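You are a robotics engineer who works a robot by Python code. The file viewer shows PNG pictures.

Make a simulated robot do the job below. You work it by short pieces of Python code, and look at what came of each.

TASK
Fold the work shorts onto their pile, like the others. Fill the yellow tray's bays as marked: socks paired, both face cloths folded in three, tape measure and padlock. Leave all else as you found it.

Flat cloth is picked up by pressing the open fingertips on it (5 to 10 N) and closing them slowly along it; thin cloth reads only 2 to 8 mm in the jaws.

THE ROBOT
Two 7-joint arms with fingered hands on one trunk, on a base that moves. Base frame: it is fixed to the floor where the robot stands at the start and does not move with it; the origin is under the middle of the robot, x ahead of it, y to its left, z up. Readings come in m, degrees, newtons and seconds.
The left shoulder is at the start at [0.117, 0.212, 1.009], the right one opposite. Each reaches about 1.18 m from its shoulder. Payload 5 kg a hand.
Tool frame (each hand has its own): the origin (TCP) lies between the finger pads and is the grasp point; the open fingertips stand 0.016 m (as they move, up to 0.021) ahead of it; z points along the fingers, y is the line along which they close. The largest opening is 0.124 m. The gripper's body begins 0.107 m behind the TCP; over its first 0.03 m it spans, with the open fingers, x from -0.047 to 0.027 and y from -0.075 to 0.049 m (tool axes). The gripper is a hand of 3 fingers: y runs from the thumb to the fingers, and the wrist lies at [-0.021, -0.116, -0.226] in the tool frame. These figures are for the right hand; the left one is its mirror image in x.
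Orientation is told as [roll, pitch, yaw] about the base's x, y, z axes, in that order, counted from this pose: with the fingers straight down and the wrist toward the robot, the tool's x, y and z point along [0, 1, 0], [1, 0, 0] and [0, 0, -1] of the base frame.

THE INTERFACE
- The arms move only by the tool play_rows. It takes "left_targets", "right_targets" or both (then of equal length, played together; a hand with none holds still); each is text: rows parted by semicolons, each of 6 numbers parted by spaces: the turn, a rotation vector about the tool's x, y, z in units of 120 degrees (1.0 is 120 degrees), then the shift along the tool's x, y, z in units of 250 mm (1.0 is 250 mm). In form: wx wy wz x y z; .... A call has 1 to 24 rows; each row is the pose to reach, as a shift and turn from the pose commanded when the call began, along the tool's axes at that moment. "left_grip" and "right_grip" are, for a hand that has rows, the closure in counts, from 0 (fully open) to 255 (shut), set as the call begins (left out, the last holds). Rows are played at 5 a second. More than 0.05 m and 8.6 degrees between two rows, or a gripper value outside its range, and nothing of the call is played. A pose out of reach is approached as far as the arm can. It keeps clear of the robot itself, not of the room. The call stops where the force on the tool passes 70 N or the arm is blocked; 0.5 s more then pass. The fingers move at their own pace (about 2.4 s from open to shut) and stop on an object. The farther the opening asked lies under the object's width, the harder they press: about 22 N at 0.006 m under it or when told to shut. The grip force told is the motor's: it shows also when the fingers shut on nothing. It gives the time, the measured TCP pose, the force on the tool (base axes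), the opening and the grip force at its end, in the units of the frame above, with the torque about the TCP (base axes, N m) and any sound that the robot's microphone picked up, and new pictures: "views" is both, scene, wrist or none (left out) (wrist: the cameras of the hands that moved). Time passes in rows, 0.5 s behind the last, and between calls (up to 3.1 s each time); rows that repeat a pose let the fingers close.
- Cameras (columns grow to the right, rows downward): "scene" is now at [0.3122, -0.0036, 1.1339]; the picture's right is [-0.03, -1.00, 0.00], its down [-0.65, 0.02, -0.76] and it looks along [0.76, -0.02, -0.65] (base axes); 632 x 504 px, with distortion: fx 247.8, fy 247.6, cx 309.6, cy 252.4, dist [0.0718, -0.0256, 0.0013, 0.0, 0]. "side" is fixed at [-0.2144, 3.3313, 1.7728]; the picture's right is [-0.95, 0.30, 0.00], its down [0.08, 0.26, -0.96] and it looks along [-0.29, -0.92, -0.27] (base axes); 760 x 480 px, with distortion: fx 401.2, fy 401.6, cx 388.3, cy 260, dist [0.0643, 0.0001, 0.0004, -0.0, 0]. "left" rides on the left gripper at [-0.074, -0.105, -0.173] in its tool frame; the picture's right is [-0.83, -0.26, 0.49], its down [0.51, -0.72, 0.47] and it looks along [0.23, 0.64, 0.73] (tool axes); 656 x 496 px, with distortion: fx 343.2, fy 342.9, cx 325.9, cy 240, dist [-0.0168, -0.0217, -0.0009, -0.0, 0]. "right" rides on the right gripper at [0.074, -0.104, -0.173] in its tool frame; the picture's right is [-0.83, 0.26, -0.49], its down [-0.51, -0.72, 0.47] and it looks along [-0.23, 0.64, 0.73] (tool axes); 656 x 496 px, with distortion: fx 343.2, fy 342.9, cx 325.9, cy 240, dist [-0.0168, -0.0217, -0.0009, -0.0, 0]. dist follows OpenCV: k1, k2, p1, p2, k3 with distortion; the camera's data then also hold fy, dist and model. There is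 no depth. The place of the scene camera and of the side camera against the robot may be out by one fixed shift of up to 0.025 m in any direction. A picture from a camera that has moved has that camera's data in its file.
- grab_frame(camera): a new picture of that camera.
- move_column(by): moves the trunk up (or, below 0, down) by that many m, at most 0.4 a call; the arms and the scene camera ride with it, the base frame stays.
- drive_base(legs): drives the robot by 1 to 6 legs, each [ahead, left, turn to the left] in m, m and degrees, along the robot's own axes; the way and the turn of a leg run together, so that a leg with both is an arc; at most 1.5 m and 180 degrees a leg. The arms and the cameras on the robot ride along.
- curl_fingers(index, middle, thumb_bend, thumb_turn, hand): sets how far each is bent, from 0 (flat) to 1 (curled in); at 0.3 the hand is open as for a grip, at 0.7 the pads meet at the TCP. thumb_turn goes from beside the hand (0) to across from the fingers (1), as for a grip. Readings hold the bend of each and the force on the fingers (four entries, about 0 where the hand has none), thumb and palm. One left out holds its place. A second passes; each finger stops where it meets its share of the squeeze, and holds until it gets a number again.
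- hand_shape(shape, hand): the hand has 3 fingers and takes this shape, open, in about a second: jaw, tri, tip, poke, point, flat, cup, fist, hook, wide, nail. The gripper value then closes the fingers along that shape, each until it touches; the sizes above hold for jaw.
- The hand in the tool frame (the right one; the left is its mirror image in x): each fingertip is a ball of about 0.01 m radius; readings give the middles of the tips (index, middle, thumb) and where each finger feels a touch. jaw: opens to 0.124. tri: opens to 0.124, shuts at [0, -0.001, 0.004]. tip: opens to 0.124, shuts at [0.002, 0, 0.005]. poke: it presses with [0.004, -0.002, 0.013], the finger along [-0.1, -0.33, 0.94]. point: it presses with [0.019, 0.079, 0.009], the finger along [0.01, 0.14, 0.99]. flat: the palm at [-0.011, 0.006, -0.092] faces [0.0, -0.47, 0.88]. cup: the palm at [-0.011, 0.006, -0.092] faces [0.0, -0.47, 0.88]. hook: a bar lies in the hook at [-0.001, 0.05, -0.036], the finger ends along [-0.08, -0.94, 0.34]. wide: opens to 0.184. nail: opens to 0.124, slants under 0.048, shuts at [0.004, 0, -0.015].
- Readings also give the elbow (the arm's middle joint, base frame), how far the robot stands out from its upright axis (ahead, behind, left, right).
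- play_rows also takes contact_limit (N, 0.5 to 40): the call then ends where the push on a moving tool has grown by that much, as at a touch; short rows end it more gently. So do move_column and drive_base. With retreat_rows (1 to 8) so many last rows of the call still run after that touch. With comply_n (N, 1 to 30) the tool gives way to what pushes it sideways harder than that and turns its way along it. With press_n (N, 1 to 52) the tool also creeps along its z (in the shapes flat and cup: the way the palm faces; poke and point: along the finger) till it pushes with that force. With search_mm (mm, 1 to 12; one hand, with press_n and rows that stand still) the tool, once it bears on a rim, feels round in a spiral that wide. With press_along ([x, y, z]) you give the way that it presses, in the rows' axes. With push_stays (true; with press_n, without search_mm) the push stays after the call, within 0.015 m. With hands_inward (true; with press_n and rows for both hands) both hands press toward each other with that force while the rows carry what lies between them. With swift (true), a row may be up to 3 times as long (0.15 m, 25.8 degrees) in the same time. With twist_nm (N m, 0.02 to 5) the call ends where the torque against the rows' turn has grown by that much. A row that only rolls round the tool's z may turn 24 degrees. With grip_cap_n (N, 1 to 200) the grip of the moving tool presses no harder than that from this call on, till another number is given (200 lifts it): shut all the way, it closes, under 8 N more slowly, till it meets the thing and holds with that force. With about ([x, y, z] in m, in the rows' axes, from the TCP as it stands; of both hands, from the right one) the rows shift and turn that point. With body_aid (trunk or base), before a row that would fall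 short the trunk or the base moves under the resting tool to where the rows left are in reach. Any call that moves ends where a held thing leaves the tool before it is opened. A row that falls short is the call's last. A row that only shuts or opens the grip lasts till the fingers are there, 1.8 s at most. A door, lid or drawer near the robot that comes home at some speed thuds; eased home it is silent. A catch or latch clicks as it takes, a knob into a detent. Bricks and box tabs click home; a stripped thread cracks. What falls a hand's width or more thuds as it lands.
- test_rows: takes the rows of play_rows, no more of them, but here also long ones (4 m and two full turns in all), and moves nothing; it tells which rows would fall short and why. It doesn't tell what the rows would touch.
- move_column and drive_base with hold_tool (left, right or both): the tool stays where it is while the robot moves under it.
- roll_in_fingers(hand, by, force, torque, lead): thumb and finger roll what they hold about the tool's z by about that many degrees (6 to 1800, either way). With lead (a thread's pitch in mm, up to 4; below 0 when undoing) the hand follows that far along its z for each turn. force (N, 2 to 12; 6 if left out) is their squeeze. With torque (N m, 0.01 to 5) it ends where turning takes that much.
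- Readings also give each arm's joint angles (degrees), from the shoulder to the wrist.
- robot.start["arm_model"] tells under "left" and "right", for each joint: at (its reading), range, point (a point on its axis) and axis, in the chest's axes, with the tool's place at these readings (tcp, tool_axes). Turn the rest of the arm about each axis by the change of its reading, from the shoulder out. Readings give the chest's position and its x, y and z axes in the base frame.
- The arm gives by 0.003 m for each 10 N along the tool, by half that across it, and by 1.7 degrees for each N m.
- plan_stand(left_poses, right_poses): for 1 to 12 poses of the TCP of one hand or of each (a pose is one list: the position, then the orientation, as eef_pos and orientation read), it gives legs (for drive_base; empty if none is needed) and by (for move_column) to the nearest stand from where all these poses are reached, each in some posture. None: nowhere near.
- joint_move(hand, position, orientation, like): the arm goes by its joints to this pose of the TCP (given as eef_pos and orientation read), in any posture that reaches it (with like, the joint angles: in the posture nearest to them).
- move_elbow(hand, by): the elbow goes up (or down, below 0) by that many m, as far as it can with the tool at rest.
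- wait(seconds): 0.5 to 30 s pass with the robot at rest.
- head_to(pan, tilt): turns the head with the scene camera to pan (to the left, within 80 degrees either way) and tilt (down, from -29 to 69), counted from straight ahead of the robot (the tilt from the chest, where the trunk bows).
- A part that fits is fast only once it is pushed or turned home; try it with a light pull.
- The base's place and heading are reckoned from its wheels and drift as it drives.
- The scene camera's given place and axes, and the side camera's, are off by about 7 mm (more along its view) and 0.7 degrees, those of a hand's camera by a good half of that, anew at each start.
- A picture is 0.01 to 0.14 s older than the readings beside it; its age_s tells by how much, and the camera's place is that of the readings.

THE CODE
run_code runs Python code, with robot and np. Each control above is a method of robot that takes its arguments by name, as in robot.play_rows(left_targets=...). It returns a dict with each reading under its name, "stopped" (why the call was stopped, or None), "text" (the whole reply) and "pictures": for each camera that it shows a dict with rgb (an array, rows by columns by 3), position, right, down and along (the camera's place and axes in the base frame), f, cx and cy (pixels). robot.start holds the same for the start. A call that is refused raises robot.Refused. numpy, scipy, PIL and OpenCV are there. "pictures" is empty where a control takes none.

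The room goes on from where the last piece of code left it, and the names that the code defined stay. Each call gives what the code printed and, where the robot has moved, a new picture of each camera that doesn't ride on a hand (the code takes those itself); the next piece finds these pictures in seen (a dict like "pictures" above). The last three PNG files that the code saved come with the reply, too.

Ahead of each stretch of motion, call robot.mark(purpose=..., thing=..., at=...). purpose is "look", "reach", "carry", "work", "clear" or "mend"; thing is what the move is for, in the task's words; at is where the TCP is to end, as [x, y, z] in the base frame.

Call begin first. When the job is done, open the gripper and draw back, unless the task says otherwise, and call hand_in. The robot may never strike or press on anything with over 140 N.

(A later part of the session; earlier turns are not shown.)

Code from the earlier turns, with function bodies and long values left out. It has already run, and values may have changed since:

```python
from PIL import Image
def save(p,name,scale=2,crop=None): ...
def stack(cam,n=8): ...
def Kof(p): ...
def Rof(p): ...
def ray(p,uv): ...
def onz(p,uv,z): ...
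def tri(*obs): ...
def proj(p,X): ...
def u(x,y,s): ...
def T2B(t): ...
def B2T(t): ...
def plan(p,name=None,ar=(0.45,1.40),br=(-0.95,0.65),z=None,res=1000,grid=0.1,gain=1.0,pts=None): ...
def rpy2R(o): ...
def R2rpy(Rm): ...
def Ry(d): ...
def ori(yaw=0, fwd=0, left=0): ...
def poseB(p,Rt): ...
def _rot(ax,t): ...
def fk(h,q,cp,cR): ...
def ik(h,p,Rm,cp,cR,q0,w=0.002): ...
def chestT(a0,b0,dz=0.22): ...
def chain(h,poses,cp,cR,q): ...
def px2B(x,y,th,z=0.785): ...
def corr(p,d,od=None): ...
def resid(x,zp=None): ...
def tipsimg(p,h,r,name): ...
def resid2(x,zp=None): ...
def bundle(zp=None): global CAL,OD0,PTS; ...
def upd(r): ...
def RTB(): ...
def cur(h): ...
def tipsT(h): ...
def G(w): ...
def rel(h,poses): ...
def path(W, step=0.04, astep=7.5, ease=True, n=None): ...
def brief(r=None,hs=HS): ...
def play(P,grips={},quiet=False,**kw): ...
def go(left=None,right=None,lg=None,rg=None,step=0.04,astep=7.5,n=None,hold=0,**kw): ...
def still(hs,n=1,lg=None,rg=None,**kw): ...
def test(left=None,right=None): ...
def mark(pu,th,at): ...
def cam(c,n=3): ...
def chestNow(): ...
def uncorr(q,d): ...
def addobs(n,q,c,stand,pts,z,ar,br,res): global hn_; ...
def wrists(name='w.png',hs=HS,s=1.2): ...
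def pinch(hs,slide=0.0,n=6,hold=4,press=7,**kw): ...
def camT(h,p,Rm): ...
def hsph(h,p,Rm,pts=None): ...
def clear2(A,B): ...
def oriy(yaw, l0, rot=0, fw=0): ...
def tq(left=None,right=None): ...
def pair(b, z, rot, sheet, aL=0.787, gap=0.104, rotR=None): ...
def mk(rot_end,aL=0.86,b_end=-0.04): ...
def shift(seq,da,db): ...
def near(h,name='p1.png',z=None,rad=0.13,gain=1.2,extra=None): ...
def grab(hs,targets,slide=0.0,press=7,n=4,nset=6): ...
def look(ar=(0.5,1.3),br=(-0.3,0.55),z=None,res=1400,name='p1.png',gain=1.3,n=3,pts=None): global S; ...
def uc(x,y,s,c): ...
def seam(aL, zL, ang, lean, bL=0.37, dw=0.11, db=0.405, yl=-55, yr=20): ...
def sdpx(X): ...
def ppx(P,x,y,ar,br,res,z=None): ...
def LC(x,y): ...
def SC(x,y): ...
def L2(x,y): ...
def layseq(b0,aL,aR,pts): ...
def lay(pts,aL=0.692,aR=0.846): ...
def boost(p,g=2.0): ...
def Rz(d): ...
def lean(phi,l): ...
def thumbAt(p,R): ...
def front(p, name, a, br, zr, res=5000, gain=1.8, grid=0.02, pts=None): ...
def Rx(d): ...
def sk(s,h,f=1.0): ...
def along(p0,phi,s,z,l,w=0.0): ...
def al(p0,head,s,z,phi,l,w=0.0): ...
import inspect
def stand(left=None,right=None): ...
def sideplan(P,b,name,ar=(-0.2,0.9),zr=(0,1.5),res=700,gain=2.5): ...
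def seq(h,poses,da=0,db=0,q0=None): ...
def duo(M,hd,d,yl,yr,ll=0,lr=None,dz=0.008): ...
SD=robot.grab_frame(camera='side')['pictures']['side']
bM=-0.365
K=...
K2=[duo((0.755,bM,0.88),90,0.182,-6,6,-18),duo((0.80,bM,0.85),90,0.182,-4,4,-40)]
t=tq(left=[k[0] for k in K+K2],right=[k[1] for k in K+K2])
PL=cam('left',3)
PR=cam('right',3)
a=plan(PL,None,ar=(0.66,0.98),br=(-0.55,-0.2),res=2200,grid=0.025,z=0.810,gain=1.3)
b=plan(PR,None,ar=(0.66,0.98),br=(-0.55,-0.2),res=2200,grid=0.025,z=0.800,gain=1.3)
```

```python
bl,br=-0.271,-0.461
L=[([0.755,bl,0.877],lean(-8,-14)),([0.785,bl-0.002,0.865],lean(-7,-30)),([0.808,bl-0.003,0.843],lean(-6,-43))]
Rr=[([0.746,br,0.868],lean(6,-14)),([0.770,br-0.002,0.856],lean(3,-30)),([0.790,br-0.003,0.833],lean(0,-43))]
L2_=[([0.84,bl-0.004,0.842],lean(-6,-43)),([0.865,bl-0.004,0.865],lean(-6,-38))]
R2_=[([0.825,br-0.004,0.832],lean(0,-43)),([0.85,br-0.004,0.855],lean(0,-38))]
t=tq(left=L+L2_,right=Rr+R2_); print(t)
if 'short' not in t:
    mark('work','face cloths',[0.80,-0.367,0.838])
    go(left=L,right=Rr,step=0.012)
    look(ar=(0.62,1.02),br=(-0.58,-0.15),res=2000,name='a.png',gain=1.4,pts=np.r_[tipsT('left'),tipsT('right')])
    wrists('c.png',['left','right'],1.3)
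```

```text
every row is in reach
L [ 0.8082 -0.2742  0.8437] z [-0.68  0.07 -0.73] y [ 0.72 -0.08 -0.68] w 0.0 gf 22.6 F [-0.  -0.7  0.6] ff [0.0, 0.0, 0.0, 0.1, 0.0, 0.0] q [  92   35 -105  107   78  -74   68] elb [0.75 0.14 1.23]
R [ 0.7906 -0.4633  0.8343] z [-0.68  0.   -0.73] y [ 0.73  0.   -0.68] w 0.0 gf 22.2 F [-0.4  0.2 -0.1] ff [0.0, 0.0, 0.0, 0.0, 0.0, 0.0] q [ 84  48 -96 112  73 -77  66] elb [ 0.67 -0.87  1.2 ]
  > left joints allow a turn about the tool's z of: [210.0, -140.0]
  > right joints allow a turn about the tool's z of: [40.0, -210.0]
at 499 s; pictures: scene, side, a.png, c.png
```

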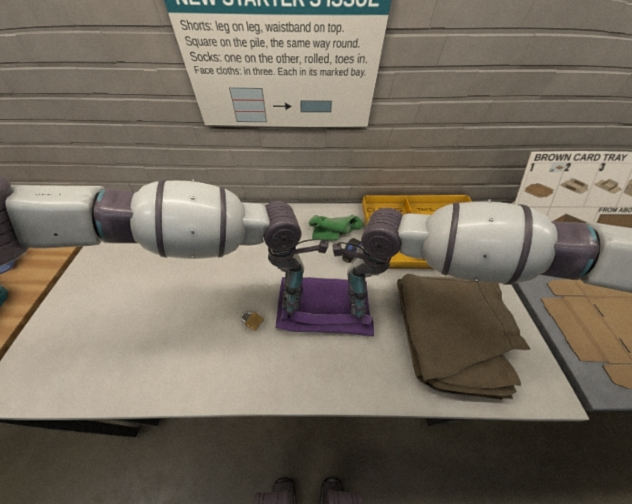

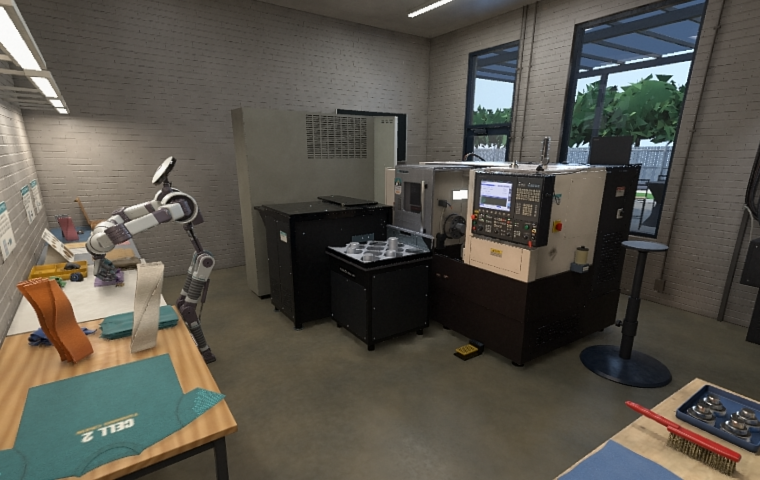

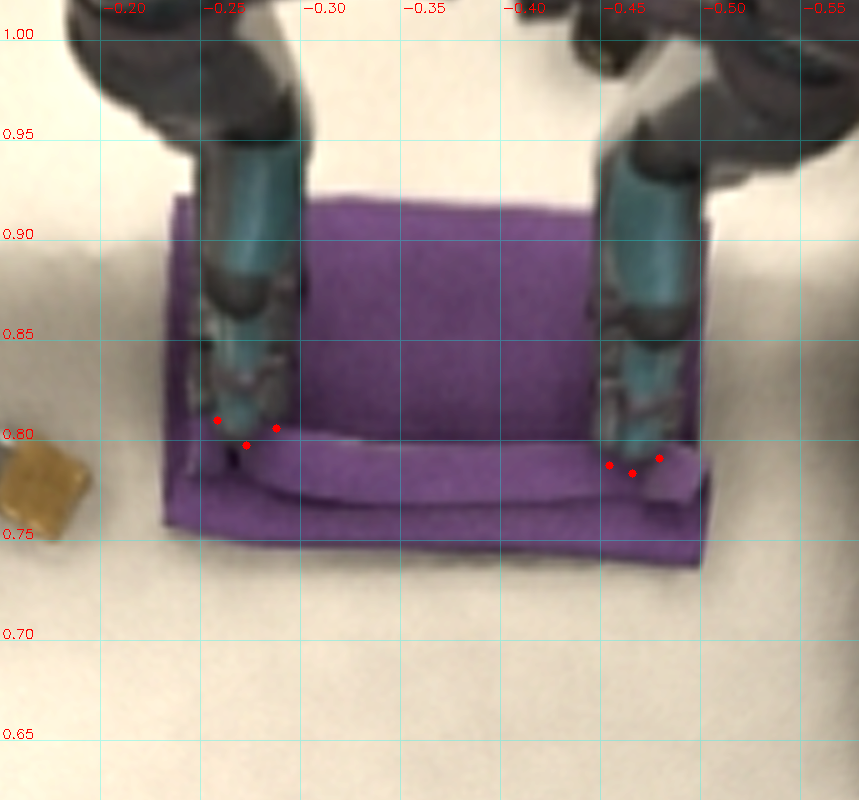

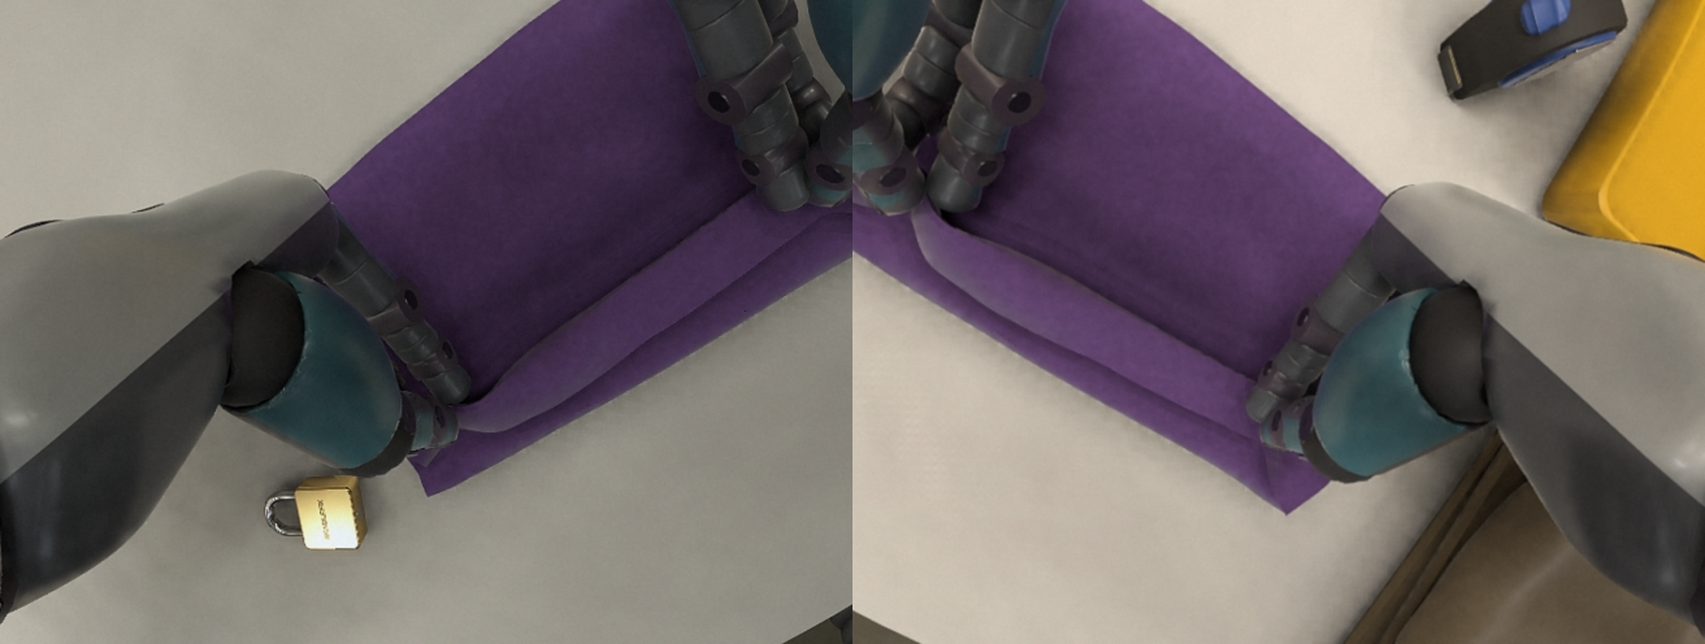

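```python
mark('clear','face cloths',[0.88,-0.37,0.86])
still(['left','right'],n=2,lg=G(0.026),rg=G(0.026),quiet=True)
S1=cam('scene',2); a=plan(S1,None,ar=(0.68,0.98),br=(-0.55,-0.18),res=2000,grid=0.05,gain=1.4)
go(left=[([0.85,bl-0.004,0.843],lean(-6,-43)),([0.875,bl-0.002,0.868],lean(-6,-34))],right=[([0.835,br-0.006,0.833],lean(0,-43)),([0.862,br-0.01,0.858],lean(0,-34))],step=0.015)
S=cam('scene',3); b=plan(S,None,ar=(0.68,0.98),br=(-0.55,-0.18),res=2000,grid=0.05,gain=1.4)
Image.fromarray(np.hstack([a,b])).save('a.png')
wrists('c.png',['left','right'],1.3)
```

```text
L [ 0.8752 -0.2726  0.8678] z [-0.55  0.06 -0.83] y [ 0.83 -0.09 -0.56] w 0.0262 gf 0.1 F [-0.2 -0.7  0.1] ff [0.1, 0.0, 0.0, 0.0, 0.1, 0.0] q [  95   36 -104  105   73  -73   68] elb [0.75 0.14 1.25]
R [ 0.8621 -0.4709  0.8571] z [-0.56 -0.   -0.83] y [ 0.83 -0.   -0.56] w 0.0269 gf 0.0 F [-0.1 -0.2 -0.1] ff [0.1, 0.0, 0.0, 0.1, 0.0, 0.1] q [ 87  47 -95 109  69 -76  65] elb [ 0.68 -0.86  1.22]
  > left joints allow a turn about the tool's z of: [200.0, -140.0]
  > right joints allow a turn about the tool's z of: [140.0, -210.0]
at 502 s; pictures: scene, side, a.png, c.png
```

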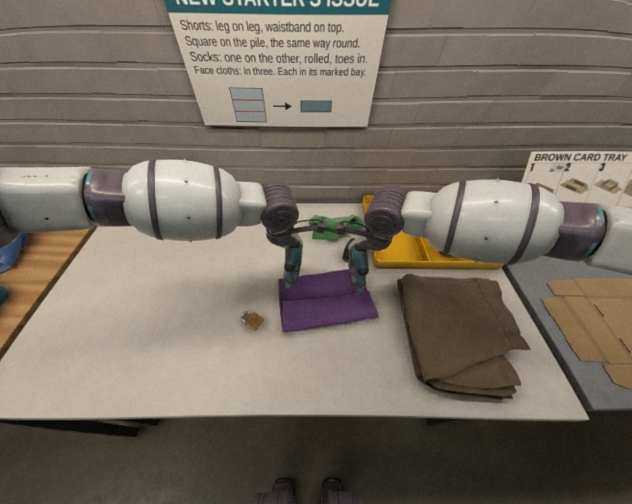

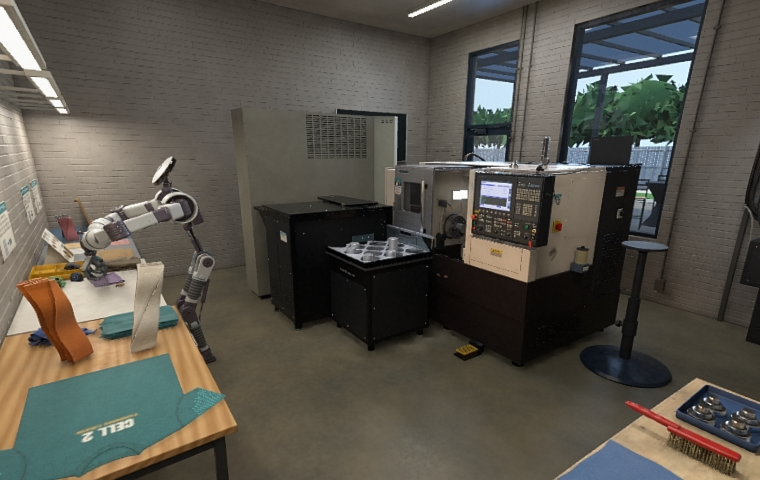

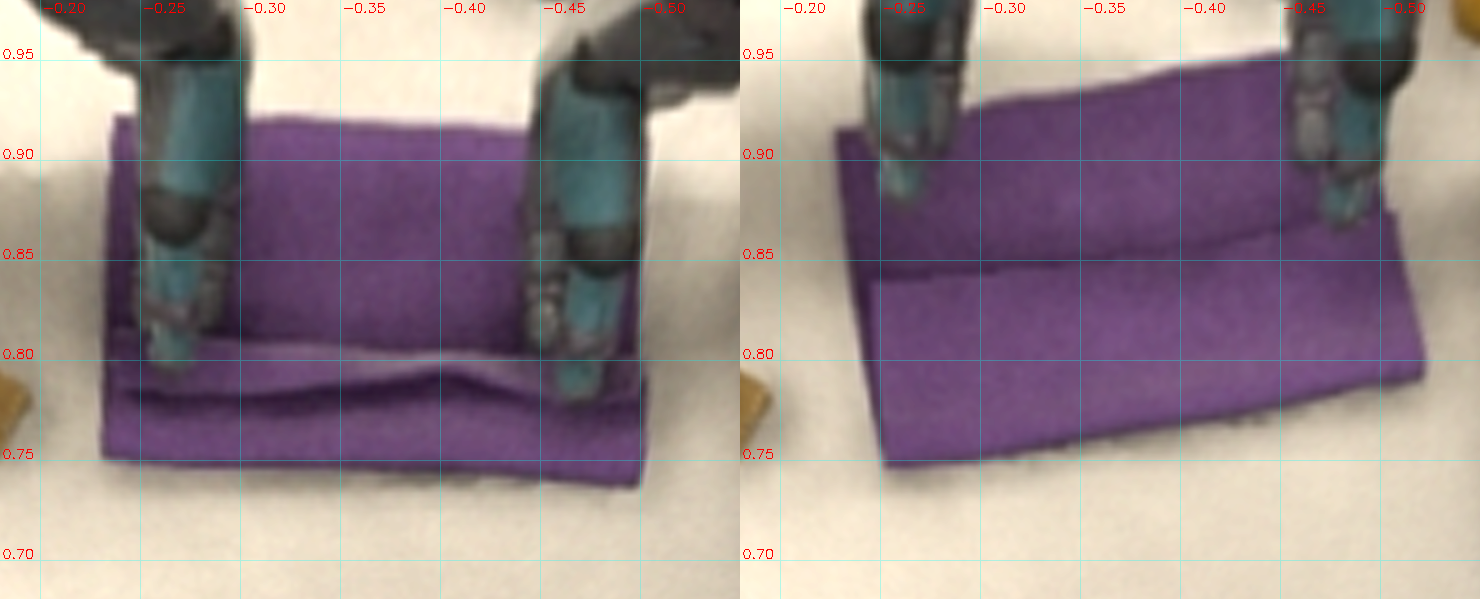

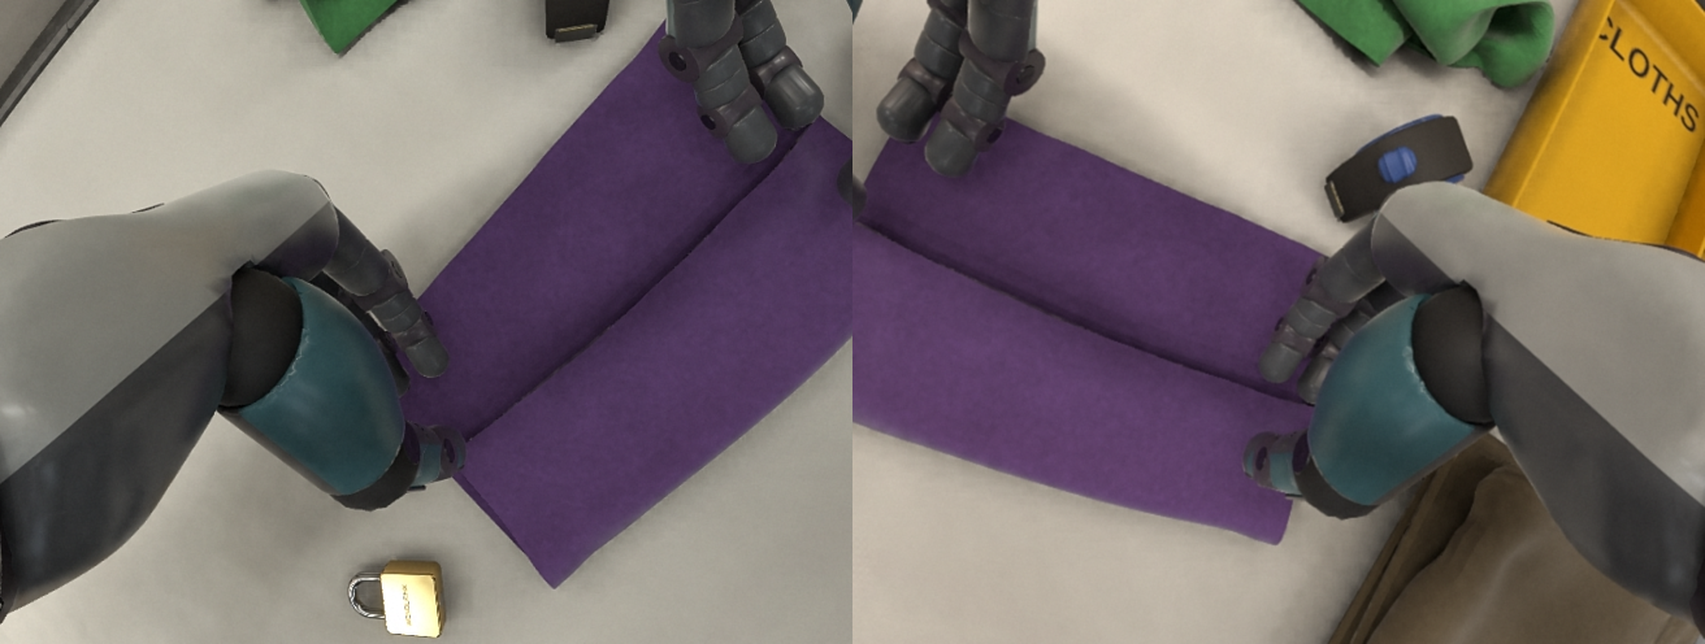

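```python
PL=cam('left',3); PR=cam('right',3)
a=plan(PL,None,ar=(0.70,1.0),br=(-0.55,-0.2),res=2400,grid=0.025,z=0.811,gain=1.5)
b=plan(PR,None,ar=(0.70,1.0),br=(-0.55,-0.2),res=2400,grid=0.025,z=0.801,gain=1.4)
Image.fromarray(np.hstack([a,b])).save('a.png')
look(ar=(0.70,1.0),br=(-0.55,-0.2),res=2400,name='b.png',gain=1.5,z=0.80,n=6)
```

```text
at 502 s; pictures: a.png, b.png
```

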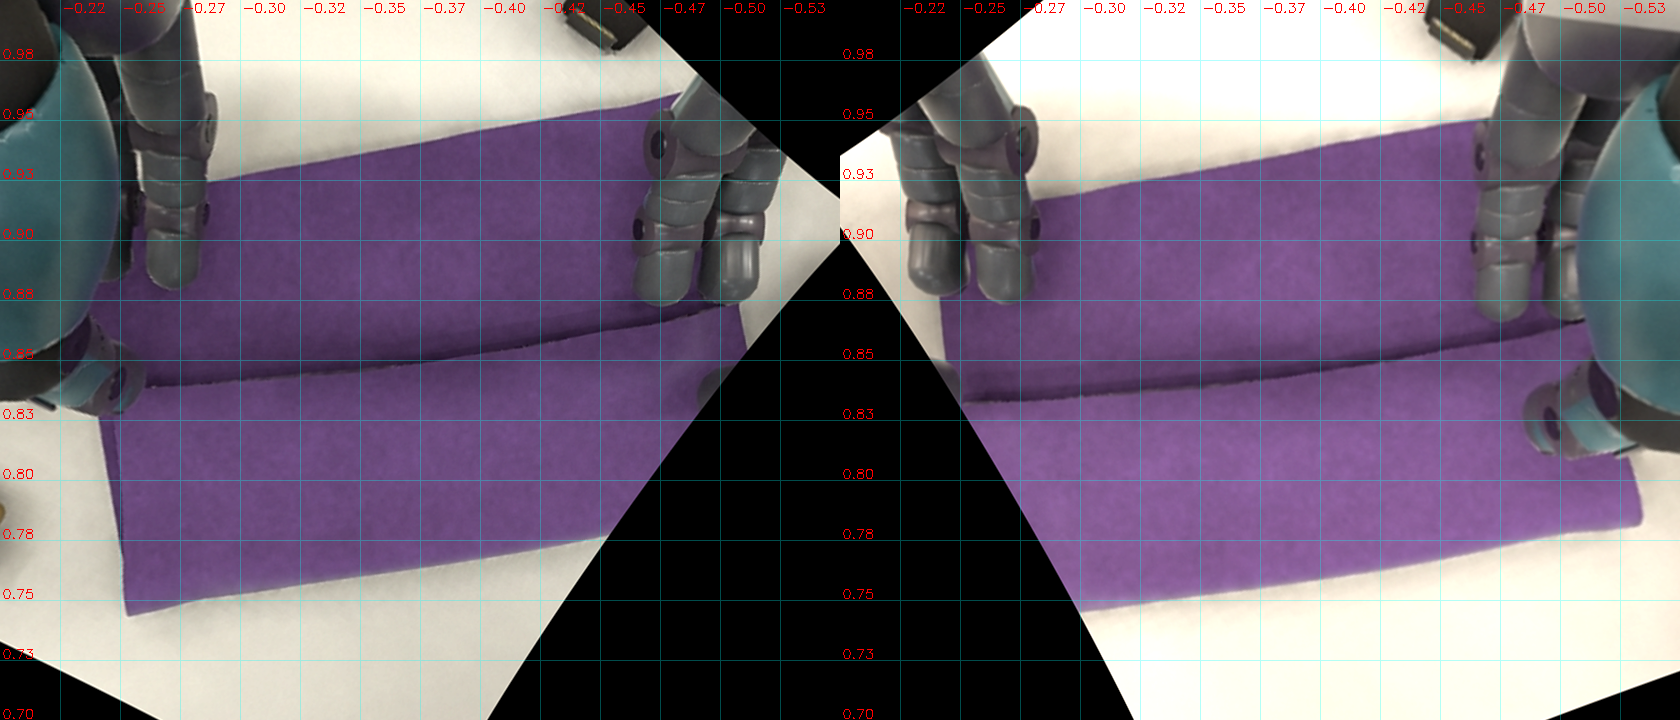

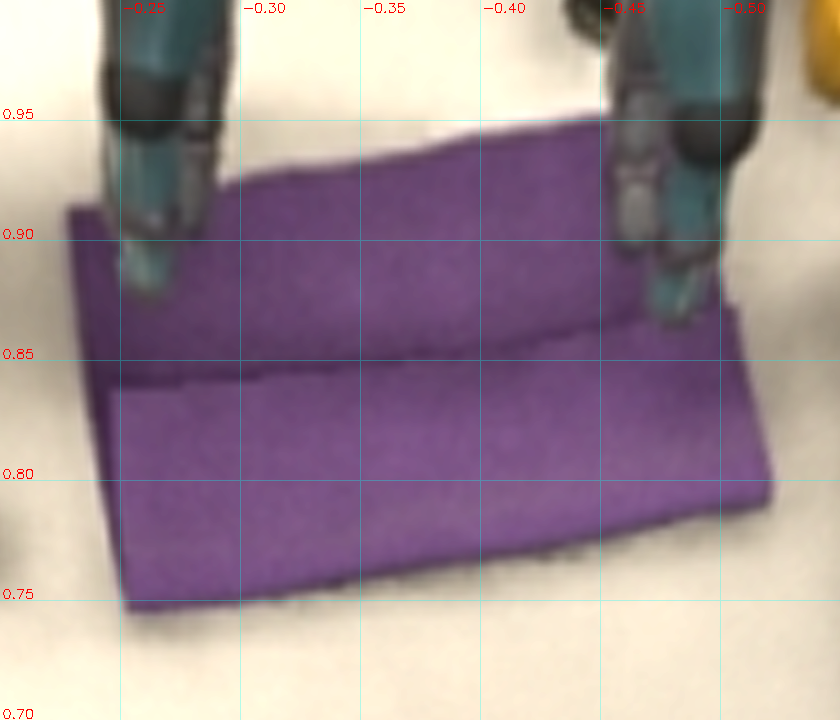

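```python
mark('mend','face cloths',[0.816,-0.452,0.813])
go(left=[([0.86,-0.267,0.872],lean(0,-12)),([0.845,-0.263,0.868],lean(6,0))],right=[([0.864,-0.46,0.85],lean(6,-12)),([0.866,-0.452,0.824],lean(10,0))],lg=G(0.026),rg=G(0.026),step=0.02,quiet=True)
still(['right'],n=4,press_n=3)
p,Rm=cur('right')
go(right=[(p+[-0.05,0,0],Rm)],step=0.012,press_n=3)
look(ar=(0.66,1.0),br=(-0.55,-0.18),res=2200,name='b.png',gain=1.5,z=0.80,n=4,pts=np.r_[tipsT('left'),tipsT('right')])
PL=cam('left',3); PR=cam('right',3)
a=plan(PL,None,ar=(0.68,0.98),br=(-0.55,-0.2),res=2400,grid=0.025,z=0.811,gain=1.5,pts=tipsT('left'))
b=plan(PR,None,ar=(0.68,0.98),br=(-0.55,-0.2),res=2400,grid=0.025,z=0.801,gain=1.4,pts=tipsT('right'))
Image.fromarray(np.hstack([a,b])).save('a.png')
```

```text
R [ 0.8663 -0.4525  0.8199] z [ 0. -0. -1.] y [0.98 0.18 0.  ] w 0.0269 gf 0.1 F [-0.2 -0.   0.4] ff [0.1, 0.0, 0.0, 0.0, 0.1, 0.0] q [ 78  52 -99 123  20 -63  80] elb [ 0.63 -0.89  1.18]
  > left_mean force: [-0.22, -0.05, -0.05]
  > right_mean force: [0.08, 0.01, 0.07]
  > right joints allow a turn about the tool's z of: [40.0, -60.0]
R [ 0.8154 -0.4524  0.8171] z [ 0. -0. -1.] y [0.98 0.18 0.  ] w 0.0275 gf 8.4 F [-0.4 -0.1  2.8] ff [0.0, 0.0, 0.1, 0.0, 0.1, 0.1] q [ 74  54 -99 128  15 -67  82] elb [ 0.61 -0.9   1.17]
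  > right joints allow a turn about the tool's z of: [40.0, -60.0]
at 507 s; pictures: scene, side, b.png, a.png
```

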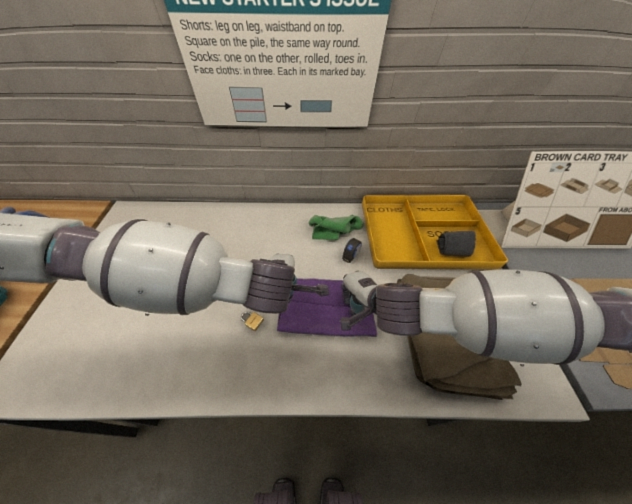

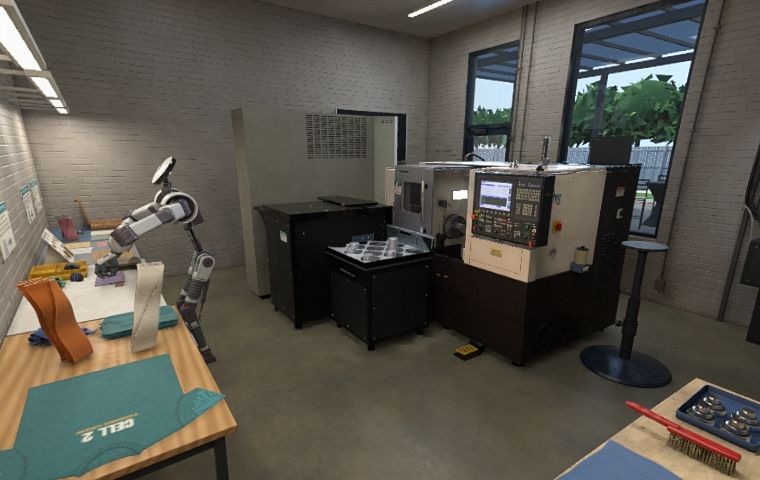

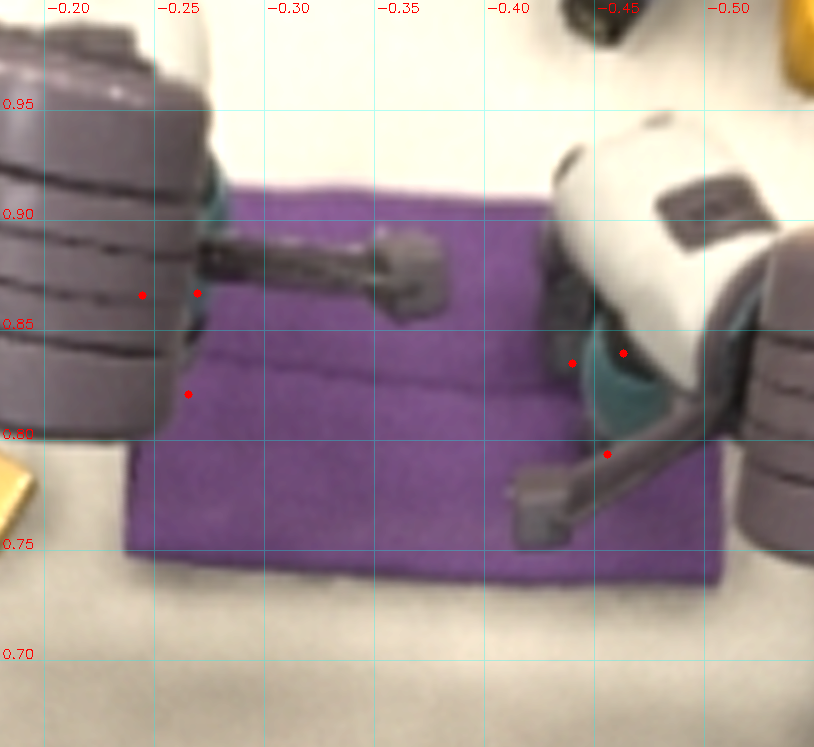

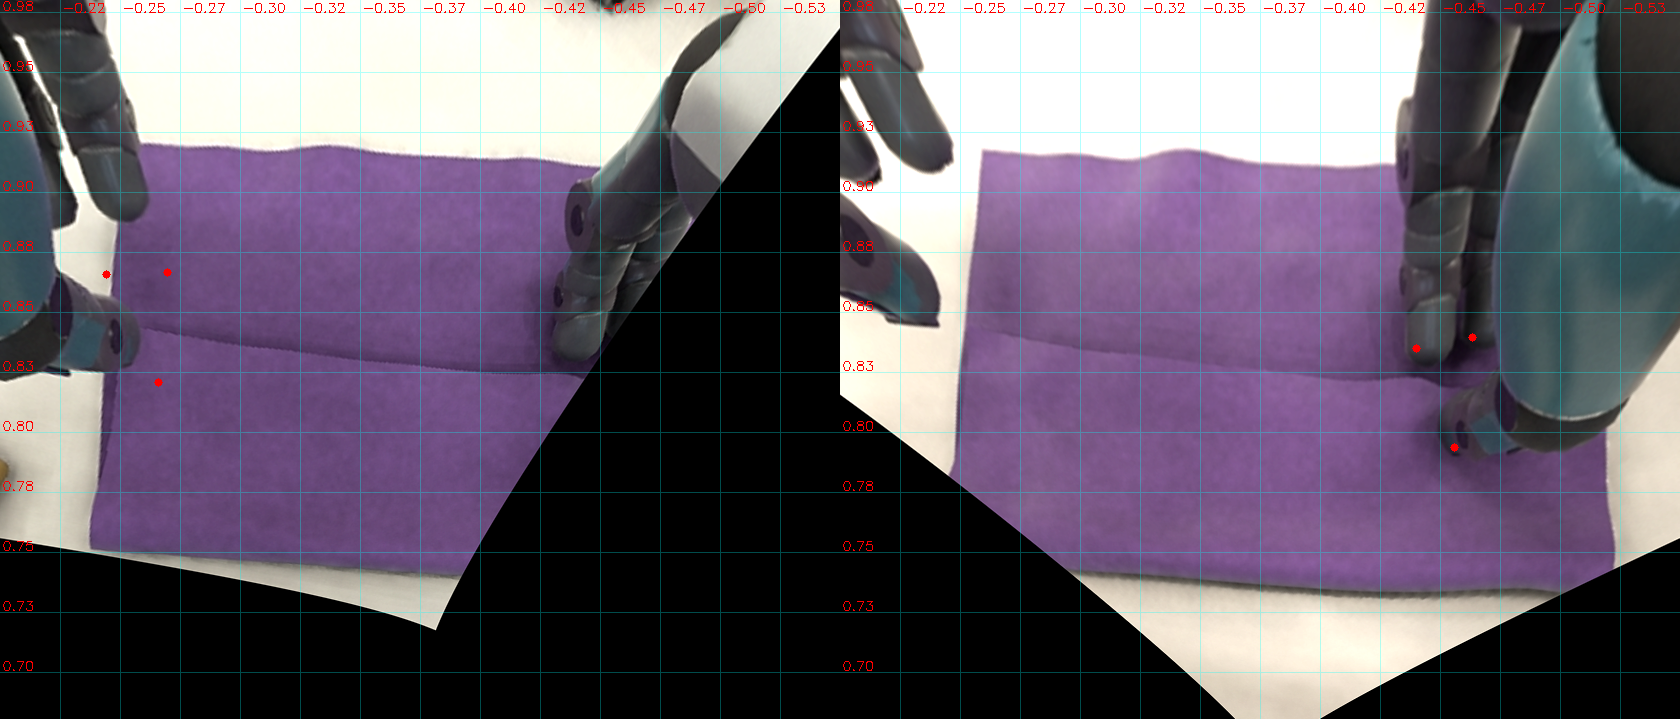

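```python
mark('reach','face cloths',[0.885,-0.385,0.82])
go(left=[([0.87,-0.272,0.856],lean(0,0)),([0.891,-0.278,0.837],lean(-4,0))],right=[([0.835,-0.465,0.845],lean(6,0)),([0.879,-0.490,0.828],lean(-2,0))],step=0.02)
near('left','a.png',z=0.811,rad=0.07,gain=1.5); near('right','b.png',z=0.803,rad=0.07,gain=1.5)
```

```text
L [ 0.8908 -0.2776  0.8367] z [-0.01  0.   -1.  ] y [ 1.   -0.07 -0.01] w 0.0262 gf 0.1 F [-0.6  0.4  0. ] ff [0.0, 0.0, 0.0, 0.0, 0.0, 0.1] q [  91   39 -110  119   25  -71   96] elb [0.73 0.16 1.22]
R [ 0.8794 -0.4901  0.8276] z [ 0.  0. -1.] y [ 1.   -0.03  0.  ] w 0.0265 gf 0.0 F [-0.1  0.  -0.1] ff [0.0, 0.0, 0.1, 0.0, 0.0, 0.0] q [ 75  54 -95 123  20 -70  87] elb [ 0.61 -0.9   1.18]
  > left joints allow a turn about the tool's z of: [70.0, -90.0]
  > right joints allow a turn about the tool's z of: [90.0, -60.0]
at 509 s; pictures: scene, side, a.png, b.png
```

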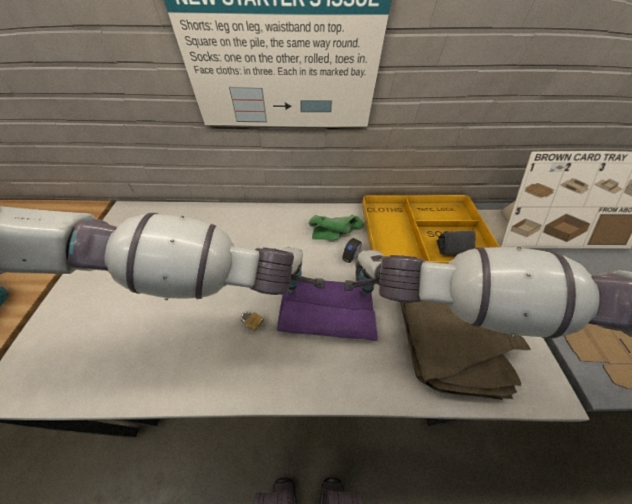

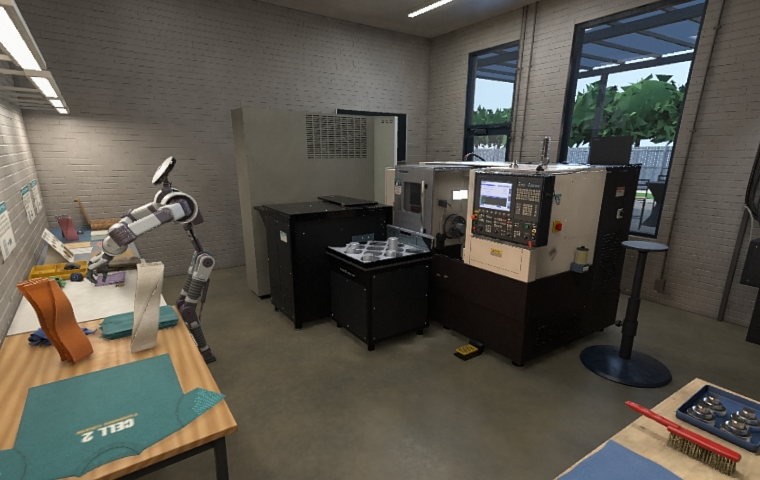

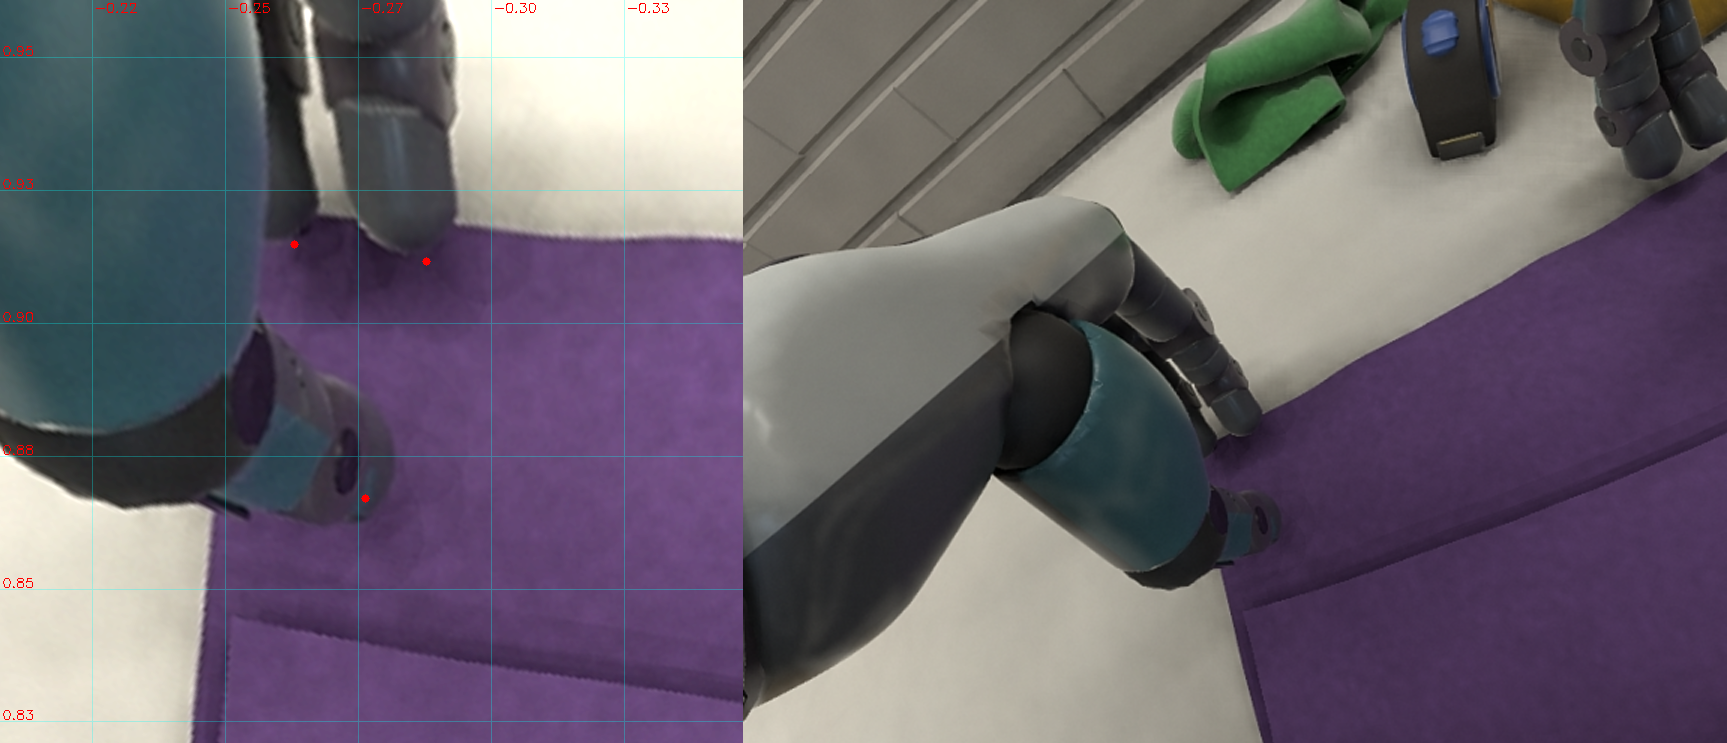

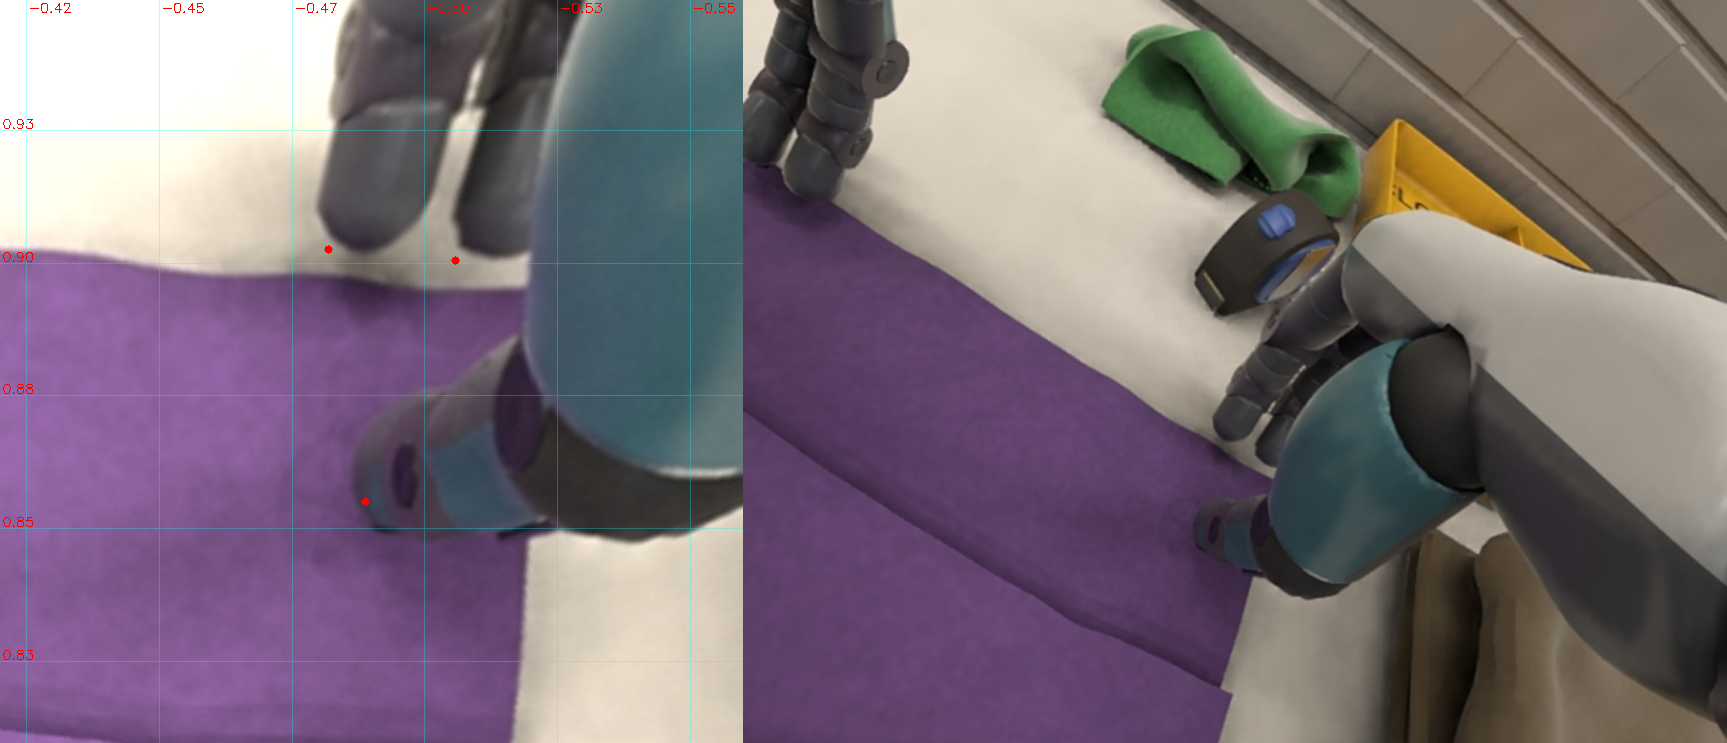

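```python
grab(['left','right'],[([0.891,-0.2775,0.831],lean(-4,0)),([0.868,-0.491,0.821],lean(-4,0))],press=7.5)
PL=cam('left',3); PR=cam('right',3)
a=plan(PL,None,ar=(0.70,0.96),br=(-0.55,-0.2),res=2400,grid=0.025,z=0.813,gain=1.5,pts=tipsT('left'))
b=plan(PR,None,ar=(0.70,0.96),br=(-0.55,-0.2),res=2400,grid=0.025,z=0.803,gain=1.4,pts=tipsT('right'))
Image.fromarray(np.hstack([a,b])).save('a.png')
look(ar=(0.66,1.0),br=(-0.55,-0.18),res=2200,name='b.png',gain=1.5,z=0.802,n=4,pts=np.r_[tipsT('left'),tipsT('right')])
```

```text
contact [array([ 0.8913, -0.2783,  0.8215]), array([ 0.8684, -0.4903,  0.8144])] [8.2, 9.4]
L [ 0.8907 -0.2792  0.8229] z [ 0.   -0.01 -1.  ] y [ 1.   -0.07  0.  ] w 0.0 gf 21.9 F [-1.7 -3.3  6.2] ff [0.0, 0.1, 0.1, 0.1, 0.1, 0.1] q [  90   38 -111  118   23  -70   97] elb [0.72 0.16 1.21]
R [ 0.8676 -0.4896  0.815 ] z [-0.    0.01 -1.  ] y [ 1.   -0.06 -0.  ] w 0.0 gf 21.8 F [-0.3  2.5  5.6] ff [0.0, 0.0, 0.1, 0.1, 0.0, 0.0] q [ 74  54 -95 123  18 -71  89] elb [ 0.61 -0.9   1.17]
  > left_mean force: [-0.13, -0.77, 7.38]
  > right_mean force: [-0.04, 0.73, 7.42]
  > left joints allow a turn about the tool's z of: [70.0, -90.0]
  > right joints allow a turn about the tool's z of: [90.0, -60.0]
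at 514 s; pictures: scene, side, a.png, b.png
```

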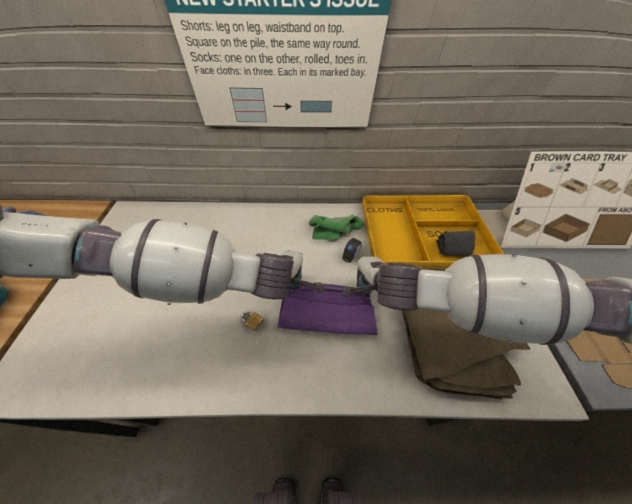

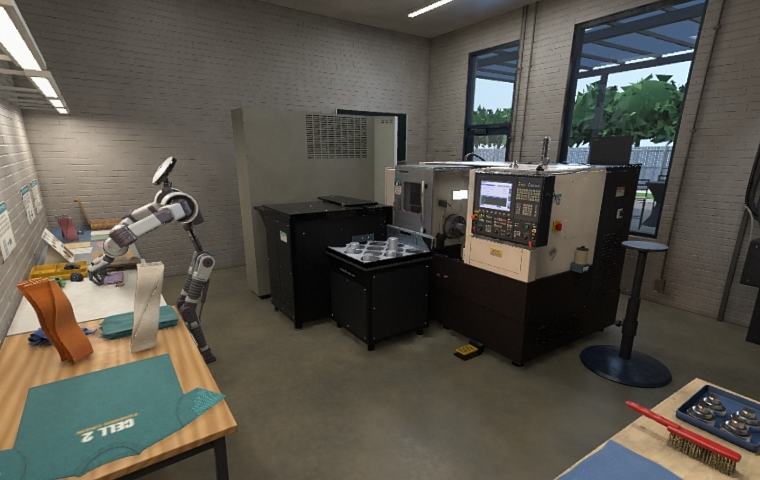

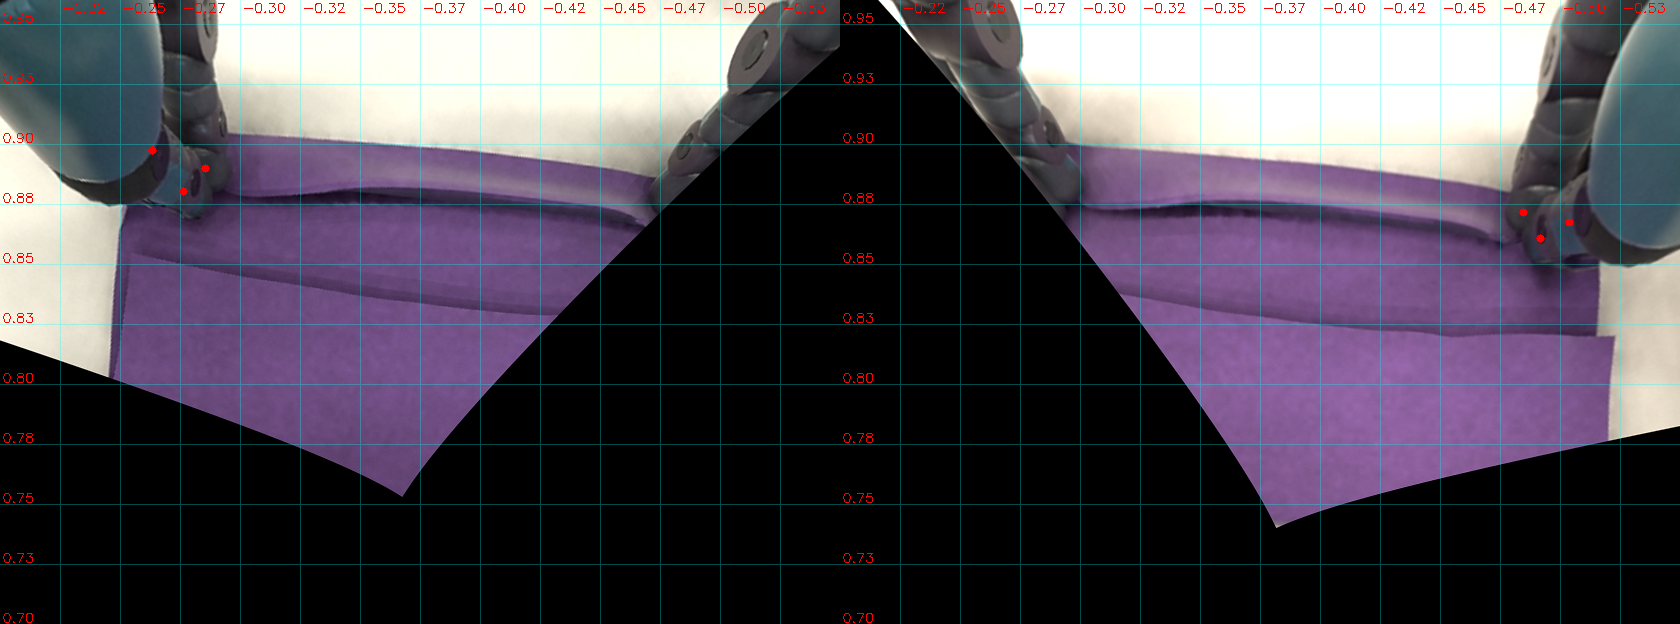

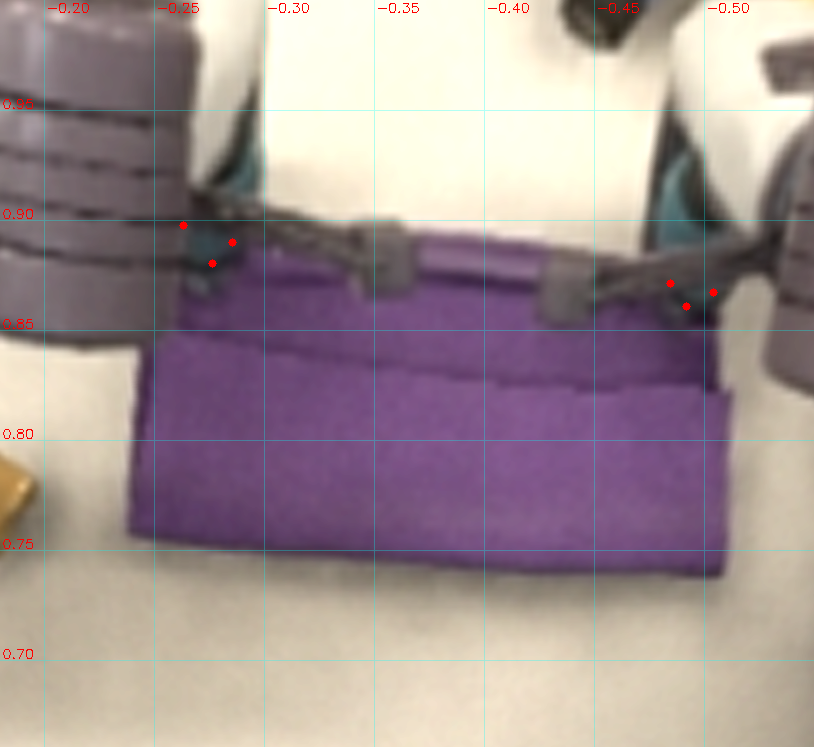

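```python
L=[([0.885,-0.278,0.843],lean(-5,6)),([0.868,-0.277,0.858],lean(-5,16)),([0.845,-0.275,0.865],lean(-5,26)),([0.820,-0.273,0.861],lean(-5,35)),([0.801,-0.271,0.851],lean(-5,42))]
Rr=[([0.862,-0.489,0.835],lean(-4,6)),([0.844,-0.488,0.851],lean(-4,16)),([0.820,-0.486,0.858],lean(-4,26)),([0.794,-0.484,0.853],lean(-4,35)),([0.774,-0.482,0.842],lean(-4,42))]
L2_=[([0.795,-0.271,0.859],lean(-5,42)),([0.755,-0.268,0.86],lean(-5,42))]
R2_=[([0.768,-0.482,0.85],lean(-4,42)),([0.728,-0.479,0.851],lean(-4,42))]
t=tq(left=L+L2_,right=Rr+R2_); print(t)
if 'short' not in t:
    mark('work','face cloths',[0.788,-0.377,0.846])
    go(left=L,right=Rr,step=0.011)
    look(ar=(0.66,1.0),br=(-0.55,-0.18),res=2200,name='b.png',gain=1.5,z=0.802,n=4,pts=np.r_[tipsT('left'),tipsT('right')])
    wrists('c.png',['left','right'],1.3)
```

```text
every row is in reach
L [ 0.8017 -0.2699  0.848 ] z [ 0.67 -0.05 -0.74] y [ 0.74 -0.07  0.67] w 0.0 gf 22.0 F [-0.5  0.5 -0.5] ff [0.1, 0.1, 0.1, 0.1, 0.0, 0.0] q [  72   40 -121  128  -42  -96  110] elb [0.66 0.17 1.11]
R [ 0.7739 -0.4816  0.8391] z [ 0.67 -0.05 -0.74] y [ 0.74 -0.05  0.67] w 0.0 gf 21.6 F [-0.   0.2 -0.1] ff [0.1, 0.1, 0.0, 0.0, 0.0, 0.0] q [  56   53 -107  130  -51  -94  108] elb [ 0.54 -0.9   1.09]
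  > left joints allow a turn about the tool's z of: [290.0, -130.0]
  > right joints allow a turn about the tool's z of: [130.0, -280.0]
at 517 s; pictures: scene, side, b.png, c.png
```

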